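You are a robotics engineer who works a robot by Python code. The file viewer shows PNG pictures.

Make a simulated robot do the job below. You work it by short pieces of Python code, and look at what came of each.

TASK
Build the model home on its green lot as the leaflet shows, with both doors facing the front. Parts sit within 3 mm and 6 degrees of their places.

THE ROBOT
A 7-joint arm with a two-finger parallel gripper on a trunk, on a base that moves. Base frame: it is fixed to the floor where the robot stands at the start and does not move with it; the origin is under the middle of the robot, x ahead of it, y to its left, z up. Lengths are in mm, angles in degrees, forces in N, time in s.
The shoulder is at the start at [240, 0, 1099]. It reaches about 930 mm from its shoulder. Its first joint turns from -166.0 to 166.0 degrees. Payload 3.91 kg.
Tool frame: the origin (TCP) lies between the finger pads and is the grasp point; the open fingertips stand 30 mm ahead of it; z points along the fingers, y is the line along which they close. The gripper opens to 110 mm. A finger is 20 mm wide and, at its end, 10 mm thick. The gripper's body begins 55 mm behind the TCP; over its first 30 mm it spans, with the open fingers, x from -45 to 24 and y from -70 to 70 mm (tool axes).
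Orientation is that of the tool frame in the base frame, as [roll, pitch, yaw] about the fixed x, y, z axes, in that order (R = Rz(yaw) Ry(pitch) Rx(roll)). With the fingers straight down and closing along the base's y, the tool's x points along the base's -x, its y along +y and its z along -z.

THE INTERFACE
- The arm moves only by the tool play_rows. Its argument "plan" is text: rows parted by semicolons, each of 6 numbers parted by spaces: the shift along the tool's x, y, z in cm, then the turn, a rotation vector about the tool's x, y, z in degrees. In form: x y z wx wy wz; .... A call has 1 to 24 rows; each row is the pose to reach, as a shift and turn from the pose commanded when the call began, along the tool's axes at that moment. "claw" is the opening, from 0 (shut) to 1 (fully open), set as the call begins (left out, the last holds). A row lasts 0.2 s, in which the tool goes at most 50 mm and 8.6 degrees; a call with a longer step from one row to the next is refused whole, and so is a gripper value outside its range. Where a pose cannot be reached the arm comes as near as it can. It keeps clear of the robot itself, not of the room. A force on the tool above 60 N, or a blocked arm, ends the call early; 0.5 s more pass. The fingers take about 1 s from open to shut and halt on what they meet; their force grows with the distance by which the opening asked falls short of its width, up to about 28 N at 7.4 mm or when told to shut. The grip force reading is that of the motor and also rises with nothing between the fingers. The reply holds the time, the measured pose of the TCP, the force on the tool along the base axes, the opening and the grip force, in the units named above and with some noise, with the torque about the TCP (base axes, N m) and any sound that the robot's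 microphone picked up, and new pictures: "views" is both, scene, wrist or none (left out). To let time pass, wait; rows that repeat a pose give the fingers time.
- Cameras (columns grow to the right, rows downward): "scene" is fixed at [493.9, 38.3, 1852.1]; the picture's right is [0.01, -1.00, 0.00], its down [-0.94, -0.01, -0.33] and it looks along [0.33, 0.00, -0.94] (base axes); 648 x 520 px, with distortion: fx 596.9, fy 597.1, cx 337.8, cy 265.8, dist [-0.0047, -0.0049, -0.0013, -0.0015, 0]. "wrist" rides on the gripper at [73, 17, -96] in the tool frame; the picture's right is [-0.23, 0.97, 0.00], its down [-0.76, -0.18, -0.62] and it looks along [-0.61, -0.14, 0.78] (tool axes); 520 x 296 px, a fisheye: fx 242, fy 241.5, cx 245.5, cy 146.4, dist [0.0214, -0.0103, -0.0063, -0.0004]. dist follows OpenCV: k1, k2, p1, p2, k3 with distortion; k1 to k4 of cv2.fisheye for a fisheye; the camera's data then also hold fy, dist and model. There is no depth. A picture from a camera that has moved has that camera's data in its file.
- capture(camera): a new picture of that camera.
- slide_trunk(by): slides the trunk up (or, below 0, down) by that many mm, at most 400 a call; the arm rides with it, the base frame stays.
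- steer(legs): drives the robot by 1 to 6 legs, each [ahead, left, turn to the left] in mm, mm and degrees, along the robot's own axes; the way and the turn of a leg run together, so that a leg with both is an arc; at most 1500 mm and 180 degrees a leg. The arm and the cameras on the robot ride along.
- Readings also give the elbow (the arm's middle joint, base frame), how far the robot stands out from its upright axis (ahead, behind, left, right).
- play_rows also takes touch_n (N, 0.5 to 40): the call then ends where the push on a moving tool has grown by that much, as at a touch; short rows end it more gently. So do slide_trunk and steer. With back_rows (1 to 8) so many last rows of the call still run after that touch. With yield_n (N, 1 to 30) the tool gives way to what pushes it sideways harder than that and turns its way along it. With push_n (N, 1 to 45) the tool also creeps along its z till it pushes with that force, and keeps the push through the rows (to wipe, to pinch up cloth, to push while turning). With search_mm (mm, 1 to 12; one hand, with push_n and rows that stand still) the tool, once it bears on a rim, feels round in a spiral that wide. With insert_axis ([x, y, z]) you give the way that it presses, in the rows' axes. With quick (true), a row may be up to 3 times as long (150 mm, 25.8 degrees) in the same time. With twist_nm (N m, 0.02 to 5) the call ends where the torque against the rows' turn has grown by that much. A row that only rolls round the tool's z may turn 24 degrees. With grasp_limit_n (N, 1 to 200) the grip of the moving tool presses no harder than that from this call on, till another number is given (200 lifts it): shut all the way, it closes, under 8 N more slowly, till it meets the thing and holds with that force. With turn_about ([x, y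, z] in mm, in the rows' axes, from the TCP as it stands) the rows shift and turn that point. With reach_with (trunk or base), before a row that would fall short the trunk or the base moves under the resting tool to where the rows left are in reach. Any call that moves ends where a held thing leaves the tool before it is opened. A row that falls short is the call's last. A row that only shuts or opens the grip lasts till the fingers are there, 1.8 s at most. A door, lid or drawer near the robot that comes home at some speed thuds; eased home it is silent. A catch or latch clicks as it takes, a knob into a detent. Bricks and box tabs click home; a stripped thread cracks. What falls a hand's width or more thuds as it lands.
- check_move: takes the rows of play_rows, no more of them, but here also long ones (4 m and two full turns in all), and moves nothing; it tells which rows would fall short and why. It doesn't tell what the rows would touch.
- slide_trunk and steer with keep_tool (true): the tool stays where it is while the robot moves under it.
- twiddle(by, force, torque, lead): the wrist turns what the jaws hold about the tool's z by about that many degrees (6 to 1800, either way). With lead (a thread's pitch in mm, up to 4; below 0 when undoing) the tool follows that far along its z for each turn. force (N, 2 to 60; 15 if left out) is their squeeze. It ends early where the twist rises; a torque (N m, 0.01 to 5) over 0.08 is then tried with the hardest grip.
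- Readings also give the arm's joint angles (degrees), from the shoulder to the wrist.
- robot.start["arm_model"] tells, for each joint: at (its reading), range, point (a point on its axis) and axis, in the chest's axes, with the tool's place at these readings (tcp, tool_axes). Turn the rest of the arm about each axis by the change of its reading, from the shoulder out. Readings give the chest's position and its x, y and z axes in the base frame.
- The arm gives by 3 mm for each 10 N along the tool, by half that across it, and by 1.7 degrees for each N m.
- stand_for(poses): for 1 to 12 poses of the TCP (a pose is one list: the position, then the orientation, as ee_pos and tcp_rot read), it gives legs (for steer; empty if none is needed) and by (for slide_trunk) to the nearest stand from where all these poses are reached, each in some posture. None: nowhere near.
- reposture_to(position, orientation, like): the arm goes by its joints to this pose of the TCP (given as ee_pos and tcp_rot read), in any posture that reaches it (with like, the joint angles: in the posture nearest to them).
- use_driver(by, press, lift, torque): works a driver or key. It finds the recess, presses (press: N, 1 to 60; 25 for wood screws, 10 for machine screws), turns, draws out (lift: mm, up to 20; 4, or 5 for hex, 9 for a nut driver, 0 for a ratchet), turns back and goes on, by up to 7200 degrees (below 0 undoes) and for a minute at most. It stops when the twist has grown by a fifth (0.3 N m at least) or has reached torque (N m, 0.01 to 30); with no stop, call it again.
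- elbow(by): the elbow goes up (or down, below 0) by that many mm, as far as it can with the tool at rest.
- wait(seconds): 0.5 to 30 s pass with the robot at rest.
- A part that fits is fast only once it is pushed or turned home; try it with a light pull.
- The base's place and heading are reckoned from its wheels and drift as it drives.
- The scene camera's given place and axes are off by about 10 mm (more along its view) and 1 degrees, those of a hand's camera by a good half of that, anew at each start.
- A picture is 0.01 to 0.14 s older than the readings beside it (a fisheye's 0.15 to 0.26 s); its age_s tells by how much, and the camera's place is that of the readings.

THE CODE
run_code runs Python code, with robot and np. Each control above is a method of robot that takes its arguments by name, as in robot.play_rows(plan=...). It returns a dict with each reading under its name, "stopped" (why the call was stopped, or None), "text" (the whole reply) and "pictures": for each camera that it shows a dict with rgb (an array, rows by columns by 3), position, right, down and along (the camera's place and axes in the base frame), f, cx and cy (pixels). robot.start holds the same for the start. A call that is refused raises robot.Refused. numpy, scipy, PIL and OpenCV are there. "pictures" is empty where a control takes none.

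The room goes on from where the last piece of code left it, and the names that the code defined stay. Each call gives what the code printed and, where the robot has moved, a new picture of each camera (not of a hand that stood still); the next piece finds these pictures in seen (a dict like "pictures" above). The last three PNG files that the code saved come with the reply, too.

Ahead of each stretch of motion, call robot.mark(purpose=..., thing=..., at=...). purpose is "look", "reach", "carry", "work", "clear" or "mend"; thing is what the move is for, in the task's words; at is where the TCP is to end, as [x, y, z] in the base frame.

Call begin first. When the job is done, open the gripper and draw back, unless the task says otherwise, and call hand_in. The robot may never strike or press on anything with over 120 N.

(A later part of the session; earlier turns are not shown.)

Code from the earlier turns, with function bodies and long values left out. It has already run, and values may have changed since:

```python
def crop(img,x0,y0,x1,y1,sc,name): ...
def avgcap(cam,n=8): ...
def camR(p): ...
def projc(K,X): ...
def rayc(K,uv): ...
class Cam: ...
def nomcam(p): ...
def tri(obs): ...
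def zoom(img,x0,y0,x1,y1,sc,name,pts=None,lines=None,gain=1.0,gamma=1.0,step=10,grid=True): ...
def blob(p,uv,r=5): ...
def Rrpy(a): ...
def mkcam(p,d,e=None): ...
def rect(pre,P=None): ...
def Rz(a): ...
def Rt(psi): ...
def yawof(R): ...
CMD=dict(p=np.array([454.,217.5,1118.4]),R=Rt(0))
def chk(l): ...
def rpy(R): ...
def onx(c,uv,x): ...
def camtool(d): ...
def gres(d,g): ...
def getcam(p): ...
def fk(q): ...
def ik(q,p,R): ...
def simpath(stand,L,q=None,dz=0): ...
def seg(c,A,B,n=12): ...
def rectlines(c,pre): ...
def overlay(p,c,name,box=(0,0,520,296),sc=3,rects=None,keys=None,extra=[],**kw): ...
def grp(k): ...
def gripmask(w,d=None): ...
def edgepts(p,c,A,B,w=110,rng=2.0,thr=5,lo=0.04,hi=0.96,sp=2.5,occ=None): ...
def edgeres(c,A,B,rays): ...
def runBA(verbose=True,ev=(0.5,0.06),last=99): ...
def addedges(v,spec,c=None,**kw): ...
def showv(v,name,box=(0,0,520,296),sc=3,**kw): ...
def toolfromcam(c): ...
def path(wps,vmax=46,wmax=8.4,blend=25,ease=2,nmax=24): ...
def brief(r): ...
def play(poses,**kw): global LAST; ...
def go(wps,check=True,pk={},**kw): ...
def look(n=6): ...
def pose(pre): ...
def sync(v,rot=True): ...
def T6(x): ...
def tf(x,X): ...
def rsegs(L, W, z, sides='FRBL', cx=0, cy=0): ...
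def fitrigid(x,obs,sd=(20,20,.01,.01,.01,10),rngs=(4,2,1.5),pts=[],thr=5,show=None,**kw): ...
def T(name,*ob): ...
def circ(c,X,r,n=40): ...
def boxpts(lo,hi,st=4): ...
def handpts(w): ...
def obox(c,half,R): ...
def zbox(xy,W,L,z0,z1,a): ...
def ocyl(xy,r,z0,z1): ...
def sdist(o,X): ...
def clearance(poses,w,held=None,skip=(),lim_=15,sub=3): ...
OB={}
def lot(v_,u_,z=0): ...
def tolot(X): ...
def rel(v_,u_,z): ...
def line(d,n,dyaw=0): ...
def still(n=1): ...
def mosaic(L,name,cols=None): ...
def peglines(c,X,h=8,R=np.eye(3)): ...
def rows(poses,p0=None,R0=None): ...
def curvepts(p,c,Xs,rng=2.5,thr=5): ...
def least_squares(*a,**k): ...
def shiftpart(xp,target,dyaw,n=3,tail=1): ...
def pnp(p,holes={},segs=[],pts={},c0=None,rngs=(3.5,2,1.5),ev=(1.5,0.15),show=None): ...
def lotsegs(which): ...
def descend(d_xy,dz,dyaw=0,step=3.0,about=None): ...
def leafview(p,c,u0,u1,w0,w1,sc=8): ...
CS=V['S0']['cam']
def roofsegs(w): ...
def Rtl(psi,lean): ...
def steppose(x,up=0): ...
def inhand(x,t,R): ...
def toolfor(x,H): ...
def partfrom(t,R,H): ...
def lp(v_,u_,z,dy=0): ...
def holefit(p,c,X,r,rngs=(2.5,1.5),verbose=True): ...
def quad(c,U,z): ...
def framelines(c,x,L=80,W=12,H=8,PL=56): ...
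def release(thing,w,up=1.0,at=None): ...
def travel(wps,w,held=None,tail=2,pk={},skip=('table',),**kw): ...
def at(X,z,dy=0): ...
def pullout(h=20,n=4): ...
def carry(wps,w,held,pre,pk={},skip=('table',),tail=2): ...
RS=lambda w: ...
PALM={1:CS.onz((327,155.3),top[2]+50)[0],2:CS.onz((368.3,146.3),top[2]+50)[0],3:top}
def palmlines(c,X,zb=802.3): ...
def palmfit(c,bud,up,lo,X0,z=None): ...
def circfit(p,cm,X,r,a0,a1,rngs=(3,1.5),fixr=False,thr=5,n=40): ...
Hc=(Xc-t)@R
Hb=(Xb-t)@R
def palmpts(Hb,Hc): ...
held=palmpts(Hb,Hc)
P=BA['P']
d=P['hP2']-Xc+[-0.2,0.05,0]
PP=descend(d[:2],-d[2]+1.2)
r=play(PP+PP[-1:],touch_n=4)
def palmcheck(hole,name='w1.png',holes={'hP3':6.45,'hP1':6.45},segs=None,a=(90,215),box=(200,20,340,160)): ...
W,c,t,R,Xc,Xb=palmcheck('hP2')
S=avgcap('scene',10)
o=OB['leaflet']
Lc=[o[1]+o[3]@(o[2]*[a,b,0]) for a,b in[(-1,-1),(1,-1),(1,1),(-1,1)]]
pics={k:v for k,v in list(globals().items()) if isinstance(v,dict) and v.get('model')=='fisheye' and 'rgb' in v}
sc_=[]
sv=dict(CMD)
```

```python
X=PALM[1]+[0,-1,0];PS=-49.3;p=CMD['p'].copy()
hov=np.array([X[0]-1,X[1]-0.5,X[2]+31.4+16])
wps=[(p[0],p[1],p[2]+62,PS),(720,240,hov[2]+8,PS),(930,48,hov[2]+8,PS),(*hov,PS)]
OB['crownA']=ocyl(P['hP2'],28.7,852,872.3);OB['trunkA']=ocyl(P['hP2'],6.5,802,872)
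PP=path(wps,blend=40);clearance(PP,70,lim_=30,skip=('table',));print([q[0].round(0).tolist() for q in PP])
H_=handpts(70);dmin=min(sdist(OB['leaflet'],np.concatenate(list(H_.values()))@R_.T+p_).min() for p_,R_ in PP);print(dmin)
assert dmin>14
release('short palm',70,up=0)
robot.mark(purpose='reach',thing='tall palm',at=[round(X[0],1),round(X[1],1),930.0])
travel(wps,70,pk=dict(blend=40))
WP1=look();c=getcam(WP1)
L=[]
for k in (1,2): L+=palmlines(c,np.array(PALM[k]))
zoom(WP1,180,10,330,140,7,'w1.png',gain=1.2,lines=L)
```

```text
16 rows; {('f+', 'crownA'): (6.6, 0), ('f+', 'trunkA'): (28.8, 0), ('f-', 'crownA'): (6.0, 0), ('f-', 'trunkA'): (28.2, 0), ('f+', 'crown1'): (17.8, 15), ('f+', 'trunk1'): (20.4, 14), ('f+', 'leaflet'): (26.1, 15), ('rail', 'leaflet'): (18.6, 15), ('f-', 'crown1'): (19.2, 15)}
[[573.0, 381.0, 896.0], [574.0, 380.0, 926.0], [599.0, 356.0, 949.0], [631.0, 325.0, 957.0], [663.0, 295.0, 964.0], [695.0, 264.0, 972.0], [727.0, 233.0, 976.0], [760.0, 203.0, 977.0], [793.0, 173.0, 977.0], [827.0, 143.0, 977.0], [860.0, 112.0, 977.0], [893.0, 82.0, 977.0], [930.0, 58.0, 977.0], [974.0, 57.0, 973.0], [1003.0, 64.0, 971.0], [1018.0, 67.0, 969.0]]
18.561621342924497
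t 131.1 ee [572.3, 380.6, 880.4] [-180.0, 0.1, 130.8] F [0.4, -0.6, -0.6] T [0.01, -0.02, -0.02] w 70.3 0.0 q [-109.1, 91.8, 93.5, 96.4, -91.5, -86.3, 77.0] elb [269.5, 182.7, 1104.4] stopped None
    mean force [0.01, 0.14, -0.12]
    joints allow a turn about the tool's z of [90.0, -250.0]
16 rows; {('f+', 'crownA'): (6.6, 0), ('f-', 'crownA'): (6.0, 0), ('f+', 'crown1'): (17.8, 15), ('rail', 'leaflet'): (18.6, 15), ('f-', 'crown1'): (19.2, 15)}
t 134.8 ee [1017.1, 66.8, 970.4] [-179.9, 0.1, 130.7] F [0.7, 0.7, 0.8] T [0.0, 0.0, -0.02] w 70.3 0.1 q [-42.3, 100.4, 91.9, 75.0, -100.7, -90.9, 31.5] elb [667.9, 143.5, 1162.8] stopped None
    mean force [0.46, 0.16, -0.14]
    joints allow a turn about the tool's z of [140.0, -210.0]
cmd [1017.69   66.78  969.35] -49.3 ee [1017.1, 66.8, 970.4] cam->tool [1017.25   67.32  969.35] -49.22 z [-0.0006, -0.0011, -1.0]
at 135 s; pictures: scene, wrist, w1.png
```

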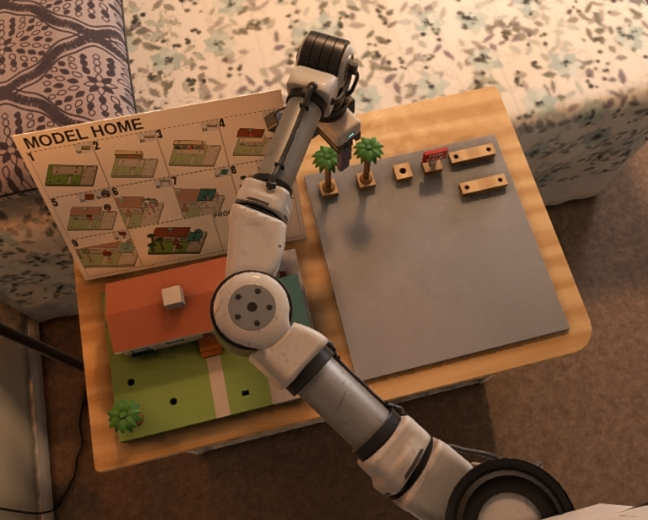

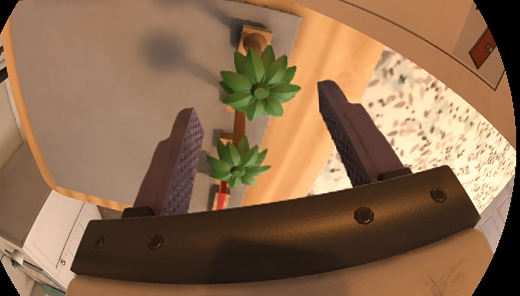

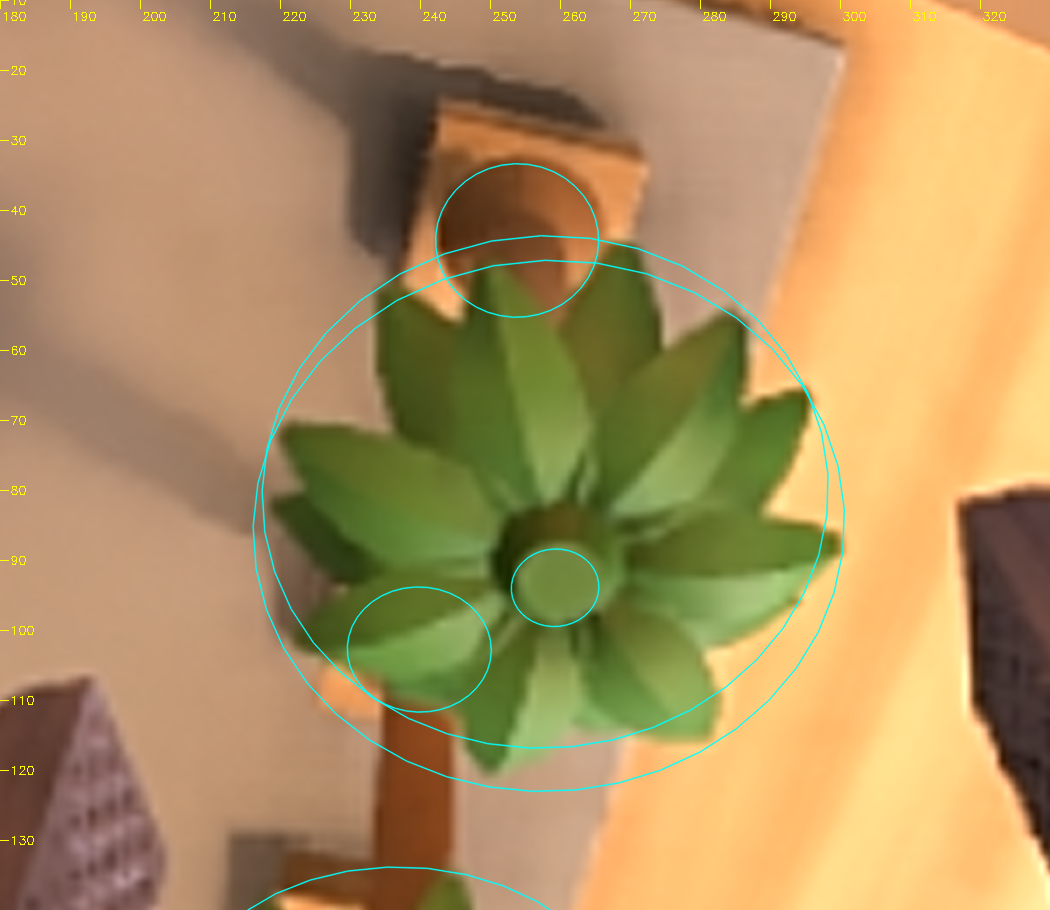

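```python
def palmgrab(Wp,k,ps):
    global Hc,Hb,held
    c=getcam(Wp);t,R=toolfromcam(c);X=PALM[k];a=(90+ps+49.3,215+ps+49.3)
    Xc,_,_=circfit(Wp,c,[X[0],X[1],802.3],13.0,a[0]-30,a[1],fixr=True);Xb,rb,_=circfit(Wp,c,[X[0],X[1],922.0],3.9,0,360,(3,1.5,1))
    assert np.linalg.norm((Xc-Xb)[:2])<1.6 and abs(rb-3.9)<0.3
    CMD.update(p=t,R=Rt(yawof(R)));g=np.r_[Xb[:2]*0.7+Xc[:2]*0.3,930.0];print('grasp',g)
    PP=path([(g[0],g[1],t[2]-12,ps),(*g,ps)],vmax=14,blend=5,ease=1);clearance(PP,70,lim_=20)
    r=play(PP+PP[-1:]);assert not r['stopped'] and np.linalg.norm(r['ft_force'])<3
    r=play(still(2),claw=0,grasp_limit_n=18)
    Wc=look();cc=getcam(Wc);t,R=toolfromcam(cc)
    Xc,rc,U=circfit(Wc,cc,Xc,13.0,a[0]-30,a[1],fixr=True);Xb,rb,Ub=circfit(Wc,cc,Xb,3.9,0,360,(3.5,1.5,1))
    zoom(Wc,180,20,340,170,7,'w1.png',gain=1.2,lines=[circ(cc,Xc,rc),circ(cc,Xb,rb)])
    Hc=(Xc-t)@R;Hb=(Xb-t)@R;print('collar in tool',Hc,'bud',Hb);held=palmpts(Hb,Hc)
    for q in('crown%d'%k,'trunk%d'%k): OB.pop(q,None)
    CMD.update(p=t,R=Rt(yawof(R)));return Wc,t,R
WP1c,t,R=palmgrab(WP1,1,-49.3)
```

```text
circ [1018.97   69.34  802.3 ] 13.0 38 0.09
circ [1018.82   69.01  922.  ] 4.1 35 0.07
grasp [1018.86   69.11  930.  ]
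4 rows; {('rail', 'leaflet'): (13.3, 1), ('f+', 'crown1'): (7.0, 3), ('f-', 'crown1'): (5.6, 1)}
t 135.9 ee [1017.3, 69.2, 929.4] [-180.0, 0.1, 130.7] F [0.0, 0.2, 0.4] T [0.0, 0.0, 0.0] w 70.3 0.0 q [-42.4, 97.5, 94.3, 75.7, -98.5, -87.6, 31.4] elb [667.2, 147.1, 1143.8] stopped None
    joints allow a turn about the tool's z of [140.0, -220.0]
t 137.5 ee [1017.3, 69.2, 929.6] [-180.0, 0.1, 130.8] F [-0.2, 0.8, 0.7] T [-0.02, 0.02, -0.02] w 54.1 16.7 q [-42.4, 97.5, 94.3, 75.7, -98.4, -87.6, 31.3] elb [667.2, 147.1, 1143.8] stopped None
    mean force [-0.11, 0.01, 0.07]
    joints allow a turn about the tool's z of [140.0, -220.0]
cmd [1018.86   69.11  930.  ] -49.3 ee [1017.3, 69.2, 929.6] cam->tool [1018.76   67.86  928.22] -49.32 z [0.0008, 0.0, -1.0]
circ [1018.5    67.09  802.3 ] 13.0 38 0.1
circ [1018.57   67.92  922.  ] 3.86 34 0.04
collar in tool [ -0.35  -0.78 125.92] bud [ 0.17 -0.11  6.22]
at 138 s; pictures: scene, wrist, w1.png
```

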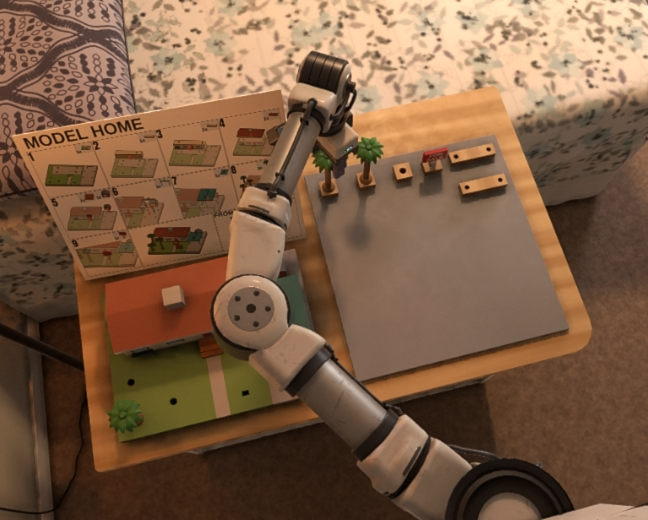

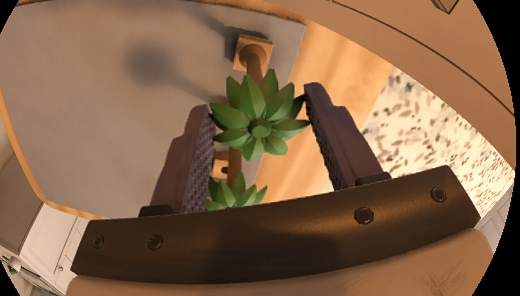

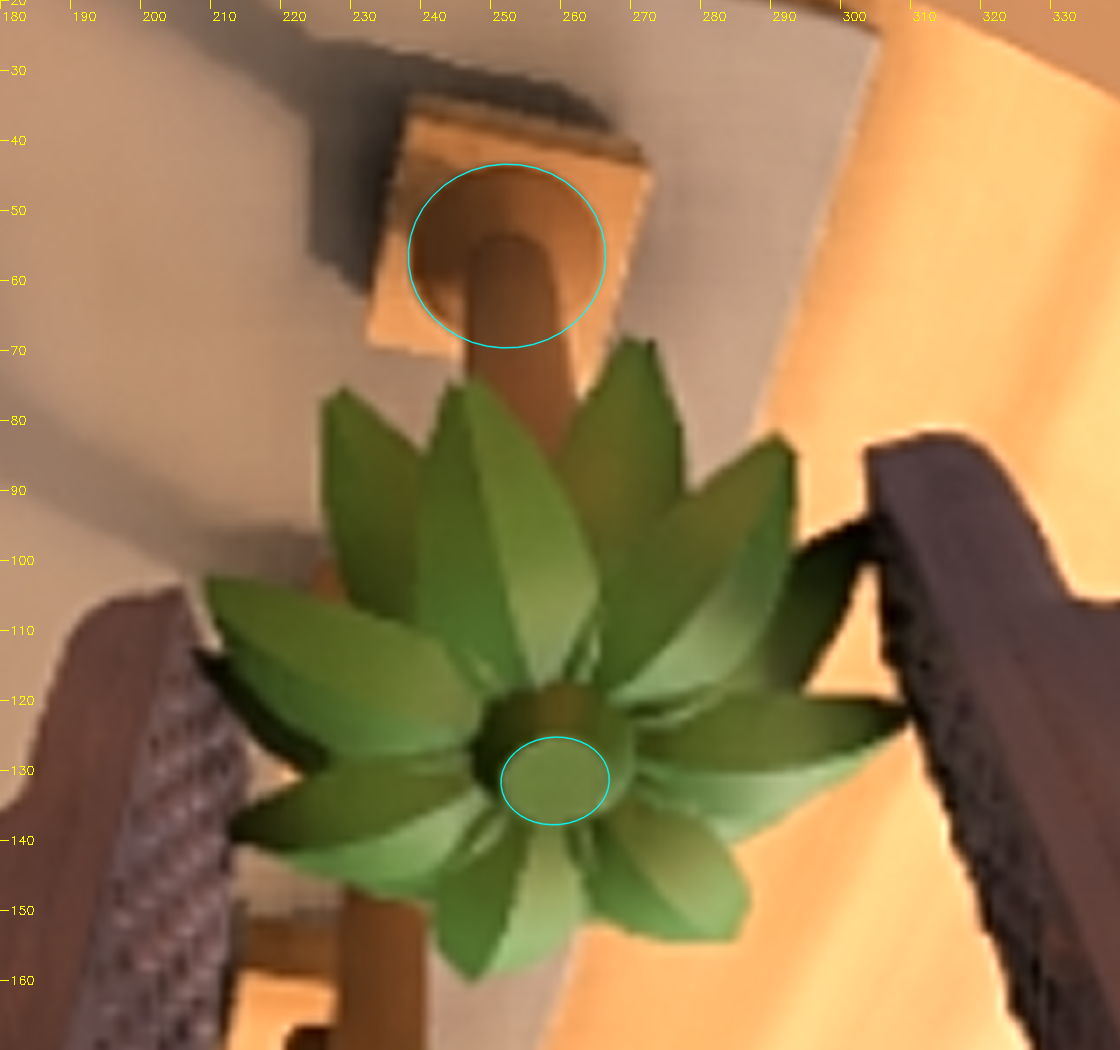

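```python
def palminhand(Wc,zb=8.2,L=119.7,ps=-49.3):
    global Hc,Hb,held
    cc=getcam(Wc);t,R=toolfromcam(cc);a=(60+ps+49.3,215+ps+49.3)
    Xc,rc,U=circfit(Wc,cc,t+R@[-1,-0.5,zb+L],13.0,*a,fixr=True);Xb,rb,Ub=circfit(Wc,cc,t+R@[-1,-0.3,zb],3.9,0,360,(3.5,1.5,1))
    Hc=(Xc-t)@R;Hb=(Xb-t)@R;print('collar in tool',Hc,'bud',Hb);held=palmpts(Hb,Hc)
palminhand(WP1c)
t=np.array([1018.8,68.5,930.0]);ps=-49.3;CMD.update(p=t,R=Rt(ps))
tg=P['hP1']-Rt(ps)@Hc;print(tg)
pre=pullout()
wps=[(t[0],t[1],t[2]+38,ps),(935,50,t[2]+72,ps),(785,150,t[2]+108,ps),(672,290,t[2]+92,ps),(tg[0],tg[1],tg[2]+48,ps),(tg[0],tg[1],tg[2]+23,ps)]
pk=dict(blend=45,vmax=48)
sv=dict(CMD);CMD.update(p=pre[-1][0]);PP=path(wps,**pk);CMD.update(sv);clearance(pre+PP,55,held,skip=('table',),lim_=25)
def mind(PP,w,held,skip):
    X=np.concatenate(list(handpts(w).values())+([held] if held is not None else []))
    return min((round(float(sdist(o,X@R_.T+p_).min()),1),k) for p_,R_ in PP for k,o in OB.items() if k not in skip)
m=mind(pre+PP,55,held,('table','lot','hold1'));print(m,len(PP))
assert m[0]>11 and len(PP)<=18
robot.mark(purpose='carry',thing='tall palm',at=tg.round(1).tolist())
carry(wps,55,held,pre,pk=pk)
W,c,t,R,Xc,Xb=palmcheck('hP1',holes={'hP3':6.45},a=(60,215),box=(190,10,330,150))
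```

```text
circ [1018.78   66.66  800.32] 13.0 38 0.07
circ [1019.36   66.72  920.02] 3.93 34 0.05
collar in tool [ -0.86  -0.85 127.9 ] bud [-1.25 -0.3   8.2 ]
[634.73 398.95 930.21]
19 rows; {('rail', 'leaflet'): (13.9, 3), ('cam', 'leaflet'): (22.4, 0), ('held', 'hold1'): (-7.6, 1), ('held', 'crown2'): (16.7, 3), ('held', 'tealrib'): (21.1, 10), ('held', 'roof-1'): (20.5, 12), ('held', 'roof0'): (22.3, 13), ('held', 'crownA'): (23.8, 17), ('held', 'lot'): (8.2, 18)}
(13.9, 'leaflet') 15
19 rows; {('rail', 'leaflet'): (13.9, 3), ('held', 'hold1'): (-7.6, 1), ('held', 'crown2'): (16.7, 3), ('held', 'lot'): (8.2, 18)}
t 141.9 ee [635.3, 398.7, 951.3] [-180.0, 0.1, 130.7] F [-0.1, 0.1, 0.1] T [0.01, -0.04, -0.04] w 54.1 16.0 q [-98.9, 94.6, 86.6, 86.8, -94.5, -93.6, 76.0] elb [330.0, 206.3, 1131.9] stopped None
    mean force [0.35, -0.2, -0.52]
    joints allow a turn about the tool's z of [90.0, -250.0]
cmd [634.73 398.95 953.21] -49.3 ee [635.3, 398.7, 951.3] cam->tool [635.9  400.05 952.15] -49.21 z [0.0019, 0.0003, -1.0]
pnp e [-0.72  0.52 -0.83  0.02 -0.03 -0.07] [] [(30, 0.06), (52, 0.04), (10, 0.13), (6, 0.01), (8, -0.22), (32, -0.06)]
[635.15 400.55 951.32] -49.282675507932716 [ 0.  0. -1.]
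circ [635.44 399.39 823.42] 13.0 37 0.15
circ [635.81 399.3  943.12] 3.99 36 0.07
in tool [ -0.93  -0.82 127.9 ] [-1.37 -0.34  8.2 ] hole-collar [ -0.79  -1.64 -21.11]
at 142 s; pictures: scene, wrist, w0.png, w1.png
```

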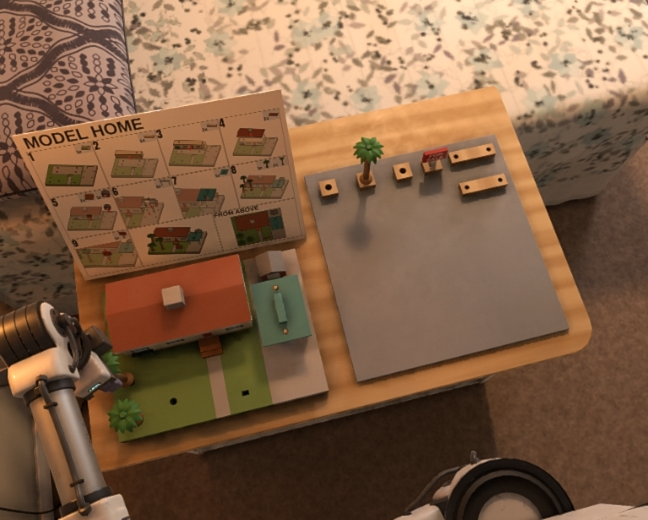

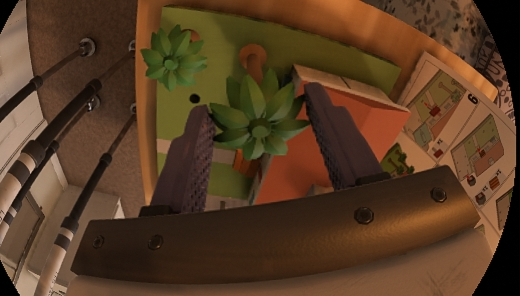

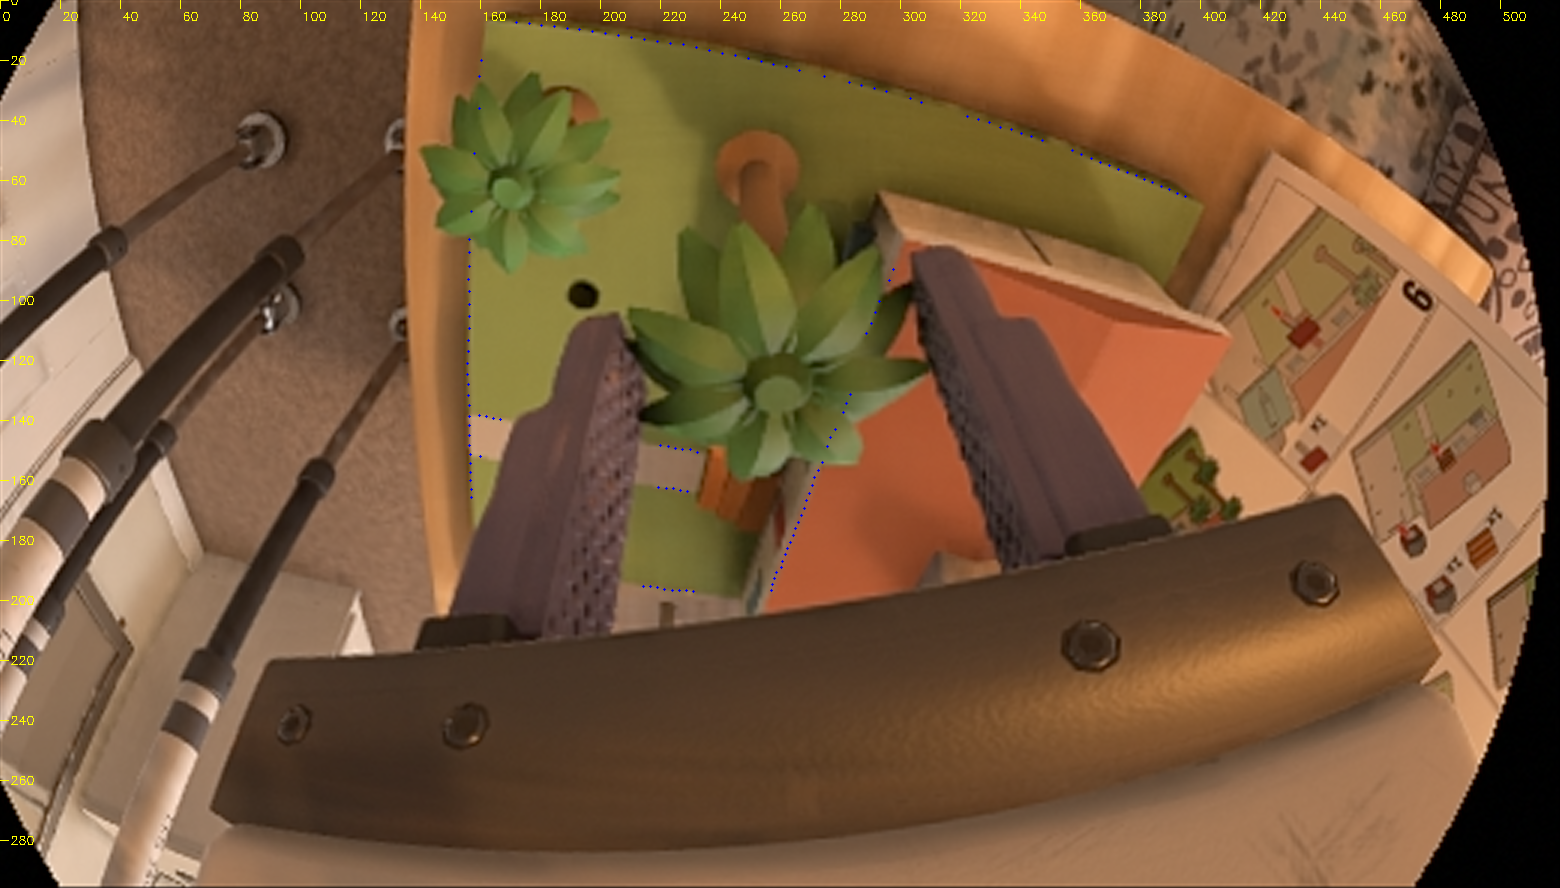

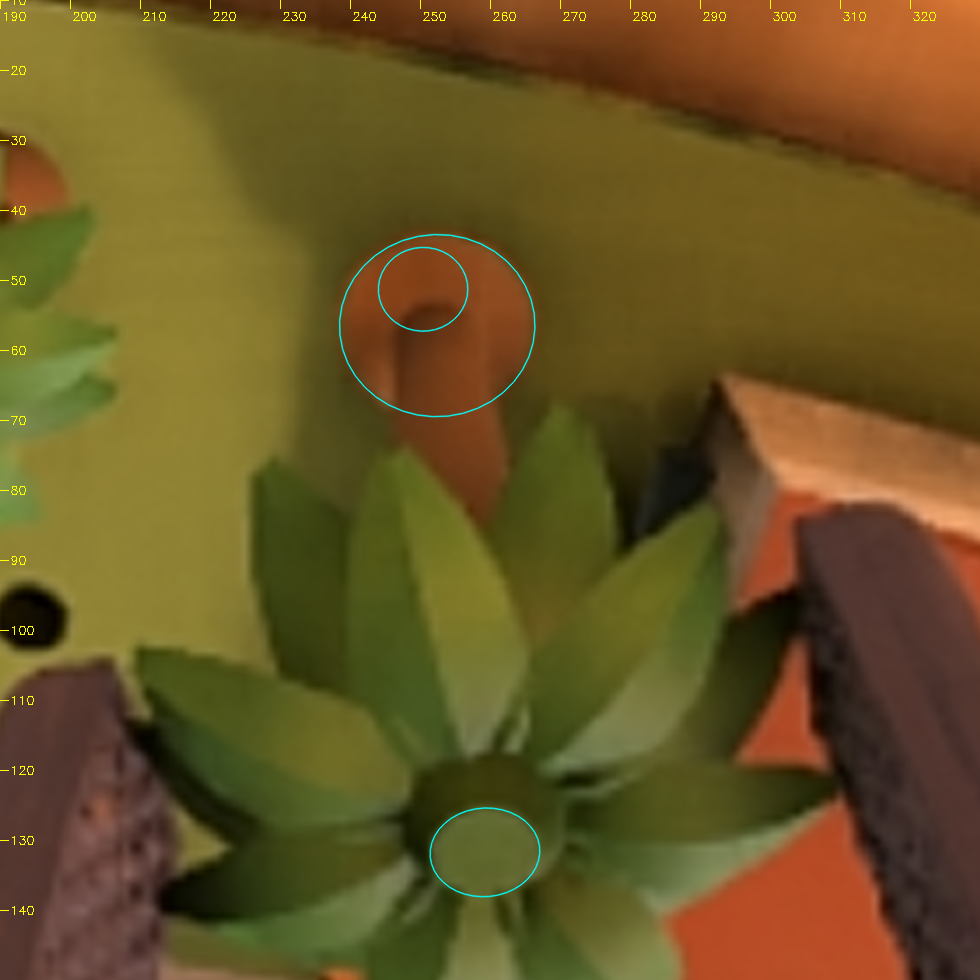

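```python
Xh,rh,U=circfit(W,c,P['hP3'],6.45,20,260,(2,1.5));e=Xh-P['hP3'];print(e);assert np.linalg.norm(e)<0.8
d=P['hP1']-Xc+[0.1,0.3,0]+e*0.5;print(d)
PP=descend(d[:2],-d[2]+2.0)
r=play(PP+PP[-1:],touch_n=3);print(r['text'].splitlines()[-1])
W,c,t,R,Xc,Xb=palmcheck('hP1',holes={'hP3':6.45},a=(60,215),box=(190,10,330,150))
```

```text
circ [603.88 320.94 802.31] 6.1 36 0.15
[-0.08  0.11  0.  ]
[ -0.73  -1.28 -21.11]
t 144.2 ee [634.6, 399.3, 929.3] [179.9, 0.1, 130.8] F [-0.1, -0.8, 2.9] T [0.03, -0.06, 0.02] w 54.1 16.7 q [-99.3, 92.7, 87.7, 87.7, -92.7, -92.3, 75.7] elb [326.4, 204.8, 1118.1] stopped None
    joints allow a turn about the tool's z of [90.0, -250.0]
chest axes: [[0.9662, 0.2578, 0.0001], [-0.2578, 0.9662, 0.0001], [-0.0001, -0.0001, 1.0]]
cmd [634.   397.66 930.1 ] -49.3 ee [634.6, 399.3, 929.3] cam->tool [635.44 398.02 929.41] -49.24 z [0.0016, -0.0009, -1.0]
pnp e [-1.2   0.94 -0.47  0.06  0.01 -0.05] [] [(30, -0.03), (60, -0.0), (10, 0.11), (7, -0.07), (23, 0.04)]
[634.16 399.01 928.87] -49.291152524438644 [ 0.  0. -1.]
circ [634.24 397.64 800.97] 13.0 37 0.08
circ [634.78 397.79 920.67] 3.95 34 0.05
in tool [ -0.99  -0.98 127.9 ] [-1.32 -0.34  8.2 ] hole-collar [0.4  0.1  1.34]
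at 144 s; pictures: scene, wrist, w0.png, w1.png
```

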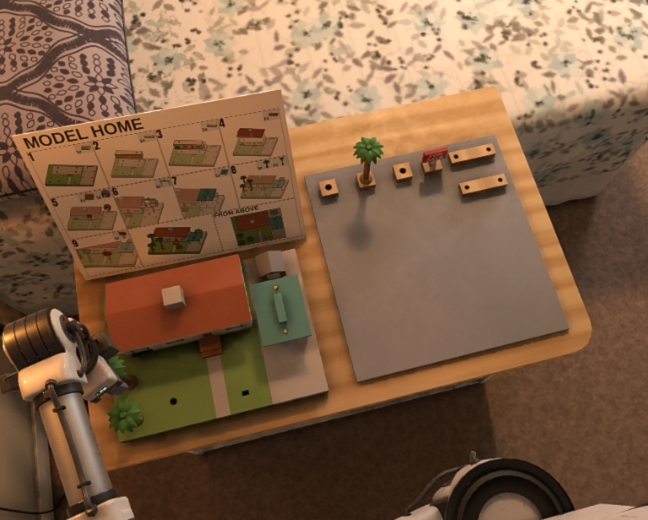

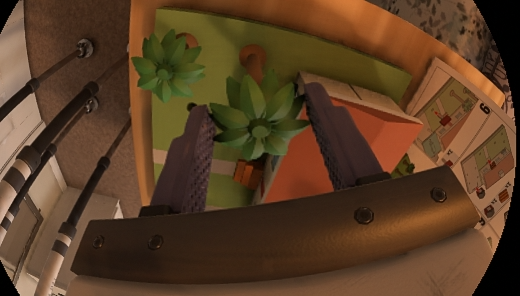

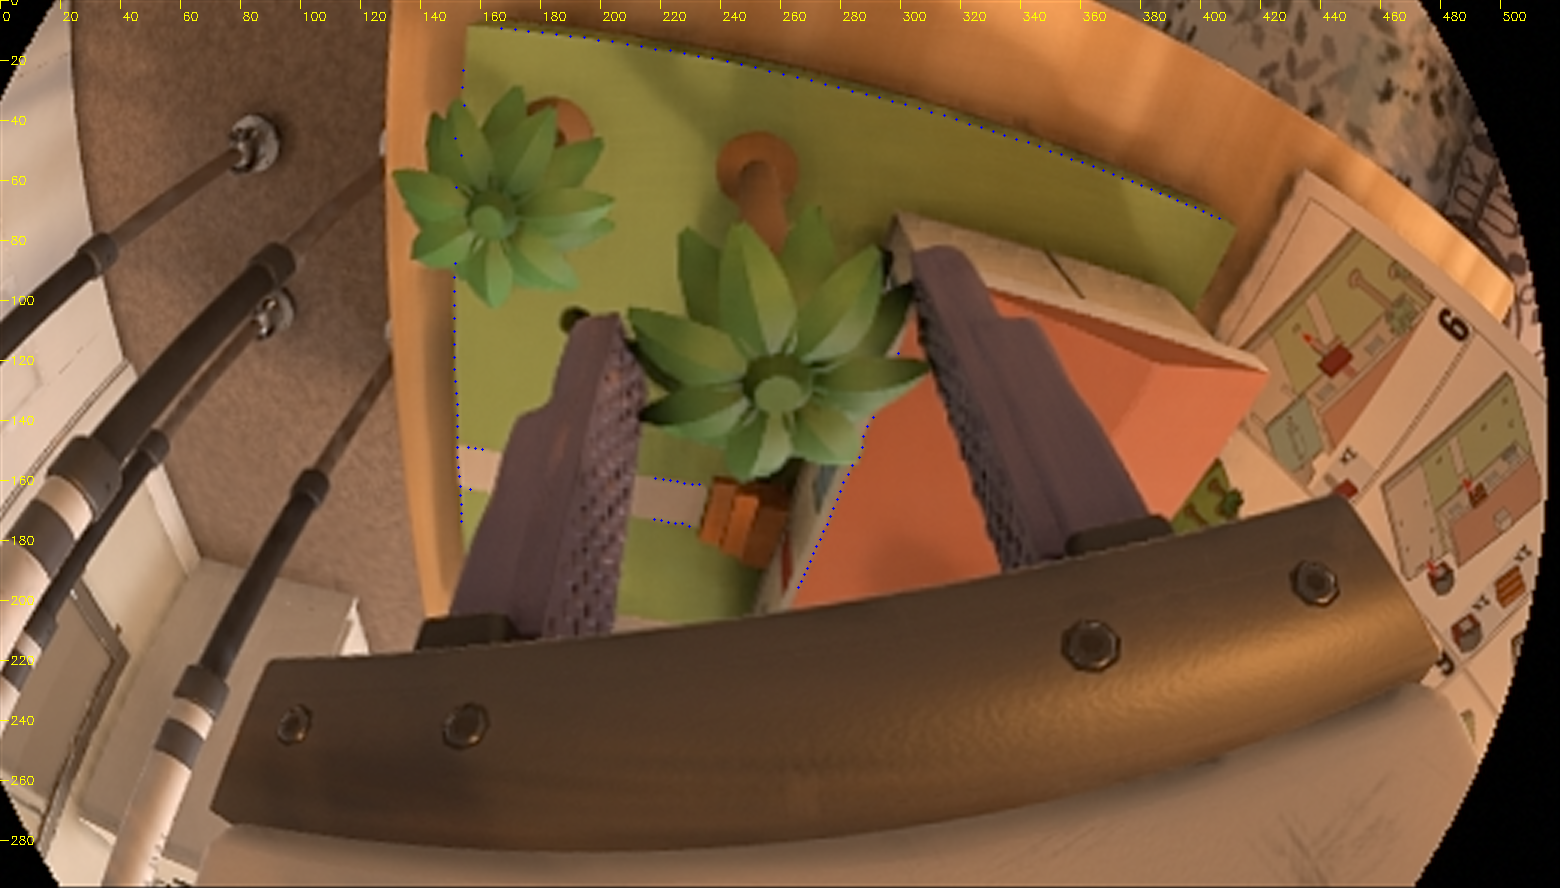

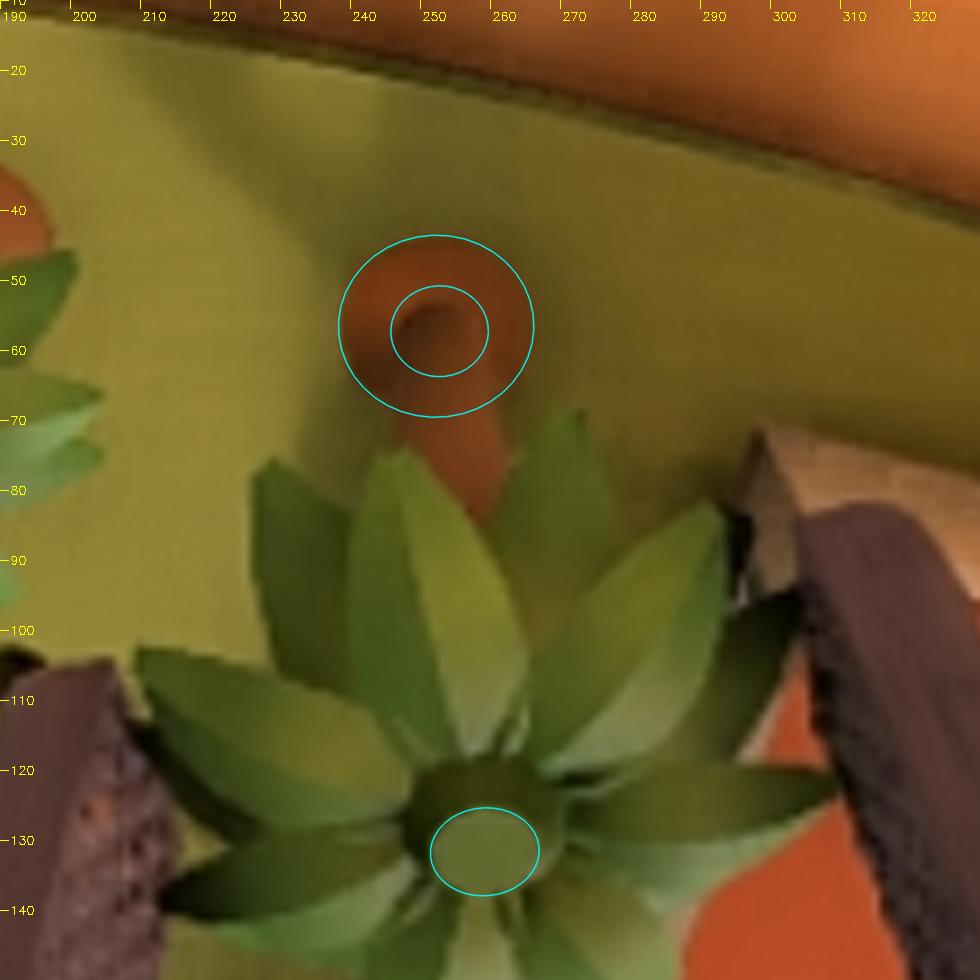

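```python
X=PALM[2];PS=-75.0;p=CMD['p'].copy()
hov=np.array([X[0],X[1],X[2]+31.4+16])
wps=[(p[0],p[1],p[2]+55,-49.3),(950,10,hov[2]+8,PS),(*hov,PS)]
OB['crownB']=ocyl(P['hP1'],28.7,902,922.3);OB['trunkB']=ocyl(P['hP1'],6.5,802,922)
pk=dict(blend=25)
PP=path(wps,**pk);clearance(PP,70,lim_=30,skip=('table',));print([q[0].round(0).tolist() for q in PP])
m=mind(PP,70,None,('table','crownB'));print(m,mind(PP,70,None,('table',)));assert m[0]>14
release('tall palm',70,up=1)
robot.mark(purpose='reach',thing='tall palm',at=[round(X[0],1),round(X[1],1),930.0])
travel(wps,70,pk=pk)
WP2=look();c=getcam(WP2)
zoom(WP2,180,10,330,140,7,'w1.png',gain=1.2,lines=palmlines(c,PALM[2]))
```

```text
16 rows; {('f+', 'crownB'): (5.8, 0), ('f+', 'trunkB'): (28.0, 0), ('f-', 'crownB'): (6.8, 0), ('f-', 'trunkB'): (29.0, 0), ('f+', 'crown2'): (17.9, 15), ('f+', 'trunk2'): (20.5, 14), ('f-', 'crown2'): (18.5, 15)}
[[634.0, 398.0, 945.0], [636.0, 395.0, 975.0], [662.0, 363.0, 984.0], [691.0, 328.0, 984.0], [720.0, 293.0, 983.0], [748.0, 258.0, 982.0], [777.0, 223.0, 982.0], [805.0, 187.0, 981.0], [834.0, 152.0, 980.0], [863.0, 117.0, 979.0], [891.0, 82.0, 979.0], [920.0, 47.0, 978.0], [951.0, 15.0, 977.0], [994.0, 3.0, 973.0], [1024.0, -2.0, 971.0], [1039.0, -4.0, 969.0]]
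(18.5, 'crown2') (5.8, 'crownB')
t 144.9 ee [634.4, 399.2, 929.1] [179.9, 0.1, 130.8] F [-0.1, 1.3, -1.2] T [-0.01, -0.02, 0.01] w 70.5 0.0 q [-99.4, 92.6, 87.7, 87.8, -92.6, -92.3, 75.7] elb [326.4, 204.8, 1118.1] stopped None
    mean force [0.05, -0.48, -0.08]
    joints allow a turn about the tool's z of [90.0, -250.0]
16 rows; {('f+', 'crownB'): (5.8, 0), ('f-', 'crownB'): (6.8, 0), ('f+', 'crown2'): (17.9, 15), ('f-', 'crown2'): (18.5, 15)}
t 148.7 ee [1038.3, -3.4, 968.7] [-180.0, -0.1, 104.9] F [0.0, 0.3, 0.3] T [-0.02, 0.01, 0.02] w 70.5 0.1 q [-35.3, 98.3, 89.3, 75.0, -97.9, -92.8, 50.1] elb [696.4, 114.8, 1153.3] stopped None
    mean force [0.67, 0.0, 0.12]
    joints allow a turn about the tool's z of [120.0, -230.0]
cmd [1038.53   -3.88  969.35] -75.0 ee [1038.3, -3.4, 968.7] cam->tool [1038.56   -4.02  968.6 ] -75.06 z [-0.0014, -0.0001, -1.0]
at 149 s; pictures: scene, wrist, w1.png
```

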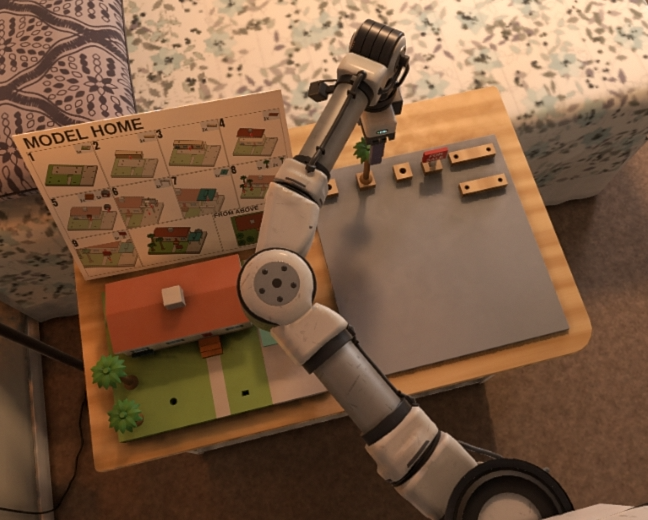

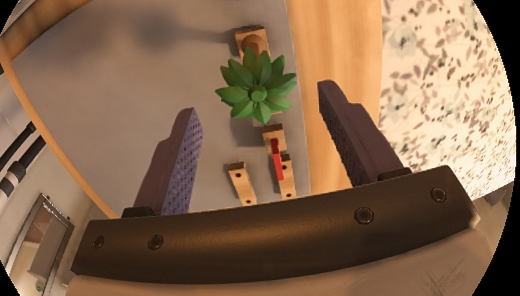

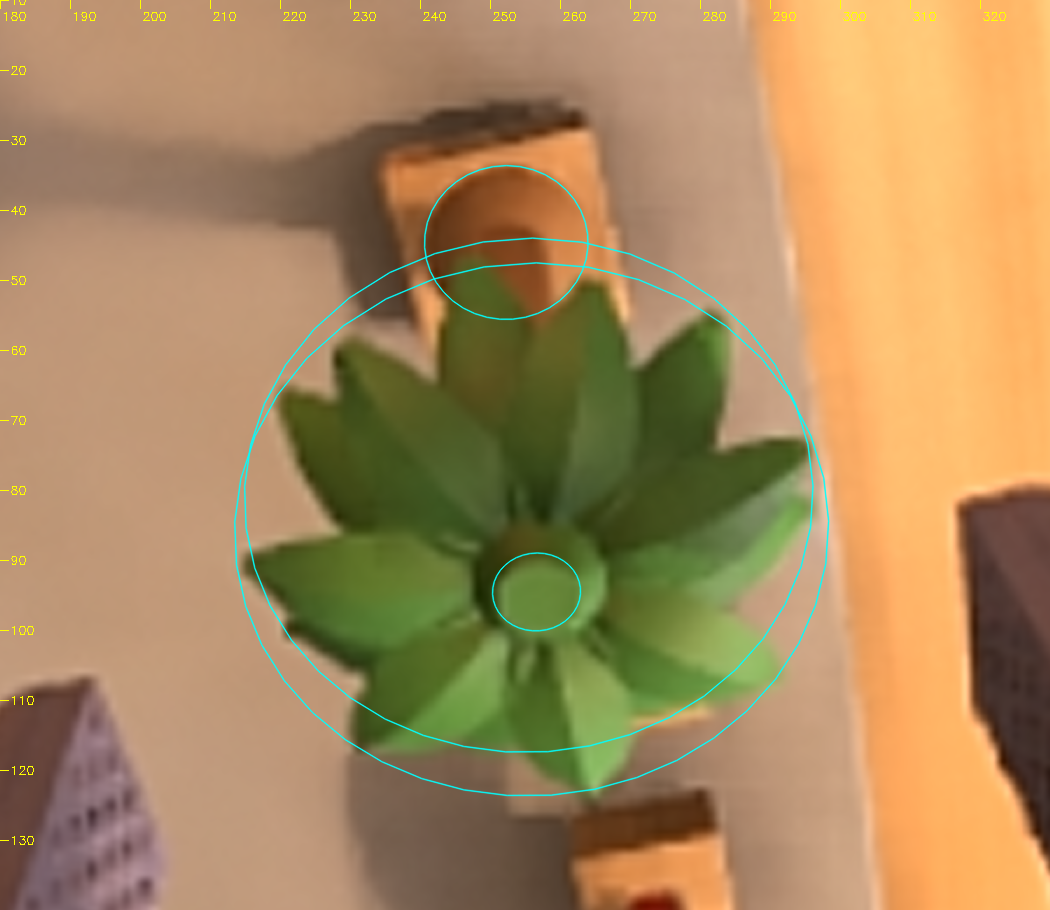

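```python
WP2c,t,R=palmgrab(WP2,2,-75.0)
palminhand(WP2c,ps=-75)
```

```text
circ [1038.91   -4.53  802.3 ] 13.0 38 0.15
circ [1038.81   -4.61  922.  ] 3.9 33 0.09
grasp [1038.84   -4.58  930.  ]
4 rows; {('f+', 'crown2'): (6.4, 1), ('f-', 'crown2'): (6.2, 1)}
t 149.8 ee [1038.2, -3.6, 930.0] [-180.0, -0.1, 105.0] F [-0.3, -0.5, -0.1] T [-0.02, 0.01, 0.01] w 70.5 0.1 q [-35.6, 94.9, 90.8, 76.1, -94.9, -90.4, 49.5] elb [696.4, 118.1, 1127.8] stopped None
    joints allow a turn about the tool's z of [120.0, -220.0]
t 151.1 ee [1038.2, -3.5, 929.9] [-180.0, -0.1, 105.0] F [-1.0, 0.7, -0.1] T [0.03, 0.0, 0.02] w 54.7 16.0 q [-35.6, 94.9, 90.8, 76.0, -94.9, -90.4, 49.5] elb [696.4, 118.1, 1127.8] stopped None
    mean force [-0.1, 0.02, 0.07]
    joints allow a turn about the tool's z of [120.0, -220.0]
cmd [1038.84   -4.58  930.  ] -75.0 ee [1038.2, -3.5, 929.9] cam->tool [1037.8    -5.48  929.38] -75.02 z [-0.0005, 0.0003, -1.0]
circ [1037.49   -6.19  802.3 ] 13.0 37 0.1
circ [1037.65   -5.87  922.  ] 3.93 32 0.08
collar in tool [ -0.65  -0.44 127.08] bud [-0.33 -0.24  7.38]
circ [1037.51   -6.4   801.48] 13.0 37 0.09
circ [1037.72   -6.43  921.18] 3.95 33 0.09
collar in tool [ -0.86  -0.47 127.9 ] bud [-0.89 -0.32  8.2 ]
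at 151 s; pictures: scene, wrist, w1.png
```

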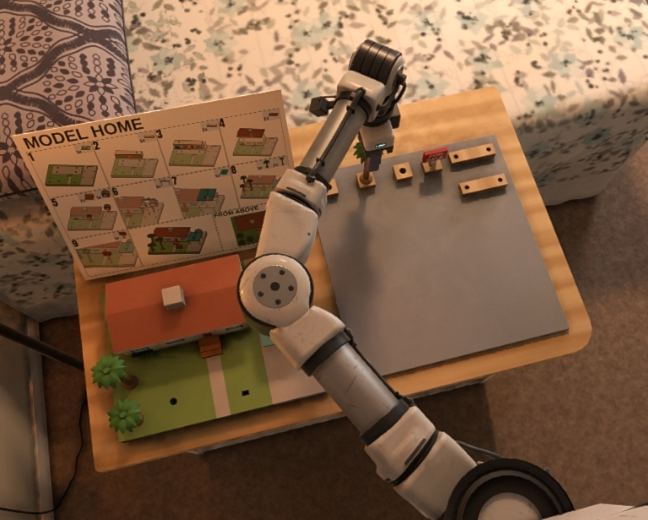

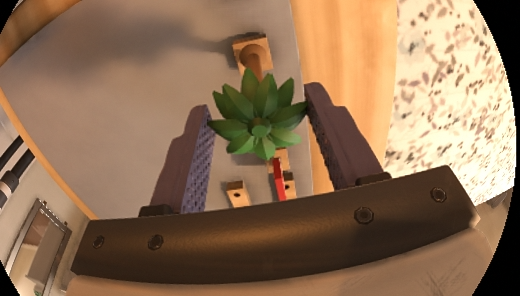

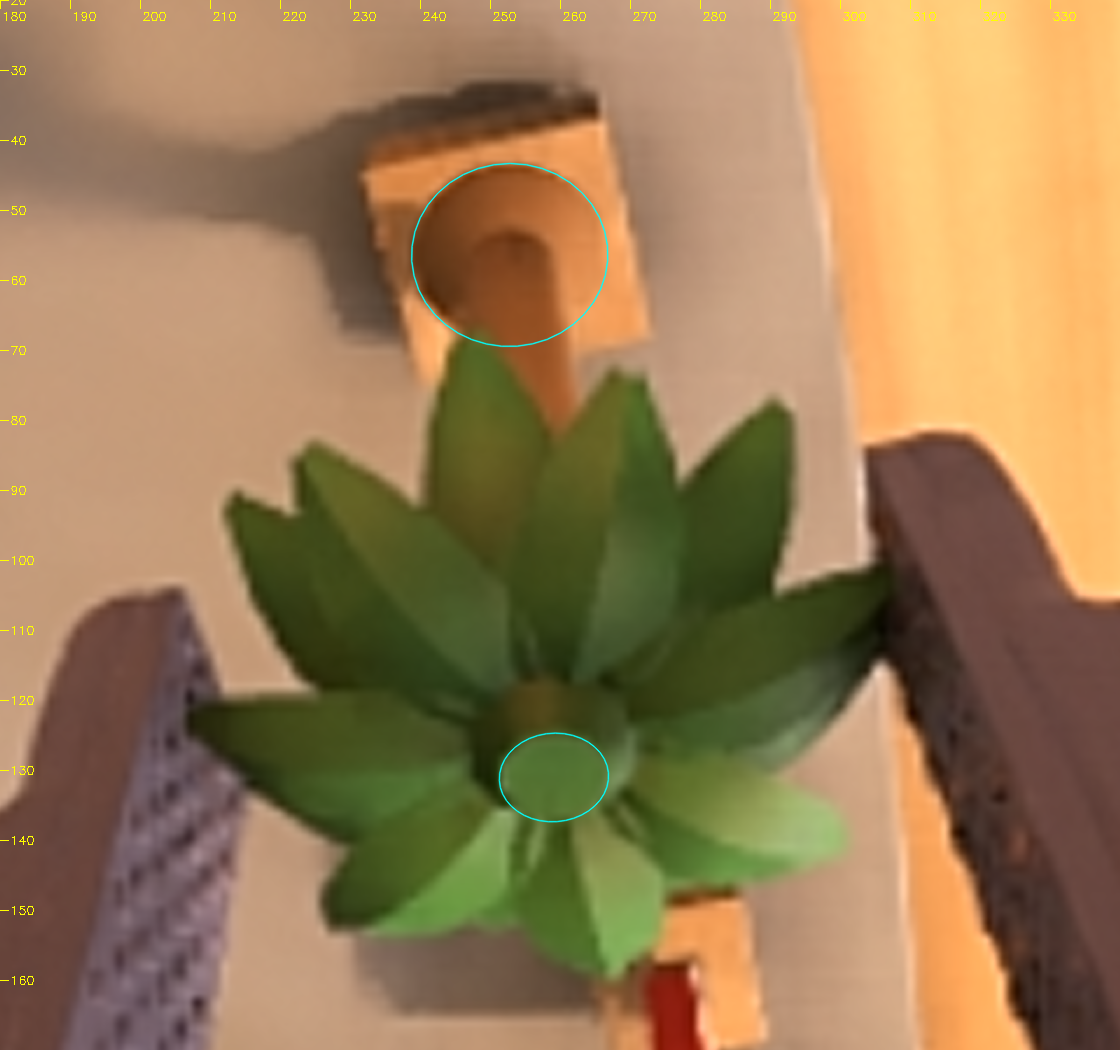

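```python
t=np.array([1038.6,-4.6,930.0]);ps=-75.0;CMD.update(p=t,R=Rt(ps))
tg=P['hP3']-Rt(ps)@Hc;print(tg)
pre=pullout()
wps=[(t[0],t[1],t[2]+38,ps),(790,135,t[2]+112,ps),(680,225,t[2]+88,ps),(tg[0],tg[1],tg[2]+48,ps),(tg[0],tg[1],tg[2]+23,ps)]
pk=dict(blend=45,vmax=48)
sv=dict(CMD);CMD.update(p=pre[-1][0]);PP=path(wps,**pk);CMD.update(sv);clearance(pre+PP,55,held,skip=('table',),lim_=25)
m=mind(pre+PP,55,held,('table','lot','hold2'));print(m,len(PP))
assert m[0]>14 and len(PP)<=18
robot.mark(purpose='carry',thing='tall palm',at=tg.round(1).tolist())
carry(wps,55,held,pre,pk=pk)
W,c,t,R,Xc,Xb=palmcheck('hP3',holes={},a=(35,190),box=(190,10,330,150))
```

```text
[604.19 321.77 930.21]
19 rows; {('held', 'hold2'): (-7.6, 1), ('held', 'tealrib'): (24.1, 12), ('held', 'roof0'): (22.5, 13), ('held', 'roof-1'): (22.5, 13), ('held', 'lot'): (8.2, 18)}
(24.9, 'roof-1') 15
19 rows; {('held', 'hold2'): (-7.6, 1), ('held', 'lot'): (8.2, 18)}
t 155.4 ee [603.9, 322.1, 951.2] [-179.8, 0.3, 105.0] F [0.0, -0.5, 0.7] T [-0.05, -0.03, 0.02] w 54.7 16.4 q [-108.7, 93.3, 84.1, 105.9, -95.1, -95.0, 92.4] elb [273.8, 182.4, 1121.2] stopped None
    mean force [0.12, 0.03, -0.64]
    joints allow a turn about the tool's z of [80.0, -260.0]
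cmd [604.19 321.77 953.21] -75.0 ee [603.9, 322.1, 951.2] cam->tool [604.02 323.19 952.88] -75.01 z [-0.0025, -0.0052, -1.0]
pnp e [-0.    0.72 -0.45 -0.08 -0.07 -0.03] [] [(39, 0.08), (6, 0.07), (15, 0.97), (29, -0.32), (29, -0.09)]
[604.09 323.78 952.54] -75.04193120140685 [-0.   -0.01 -1.  ]
circ [603.56 322.05 824.65] 13.0 38 0.08
circ [604.03 322.72 944.35] 3.98 34 0.09
in tool [ -0.77  -0.58 127.9 ] [-0.97 -0.3   8.2 ] hole-collar [  0.4   -1.23 -22.34]
at 155 s; pictures: scene, wrist, w0.png, w1.png
```

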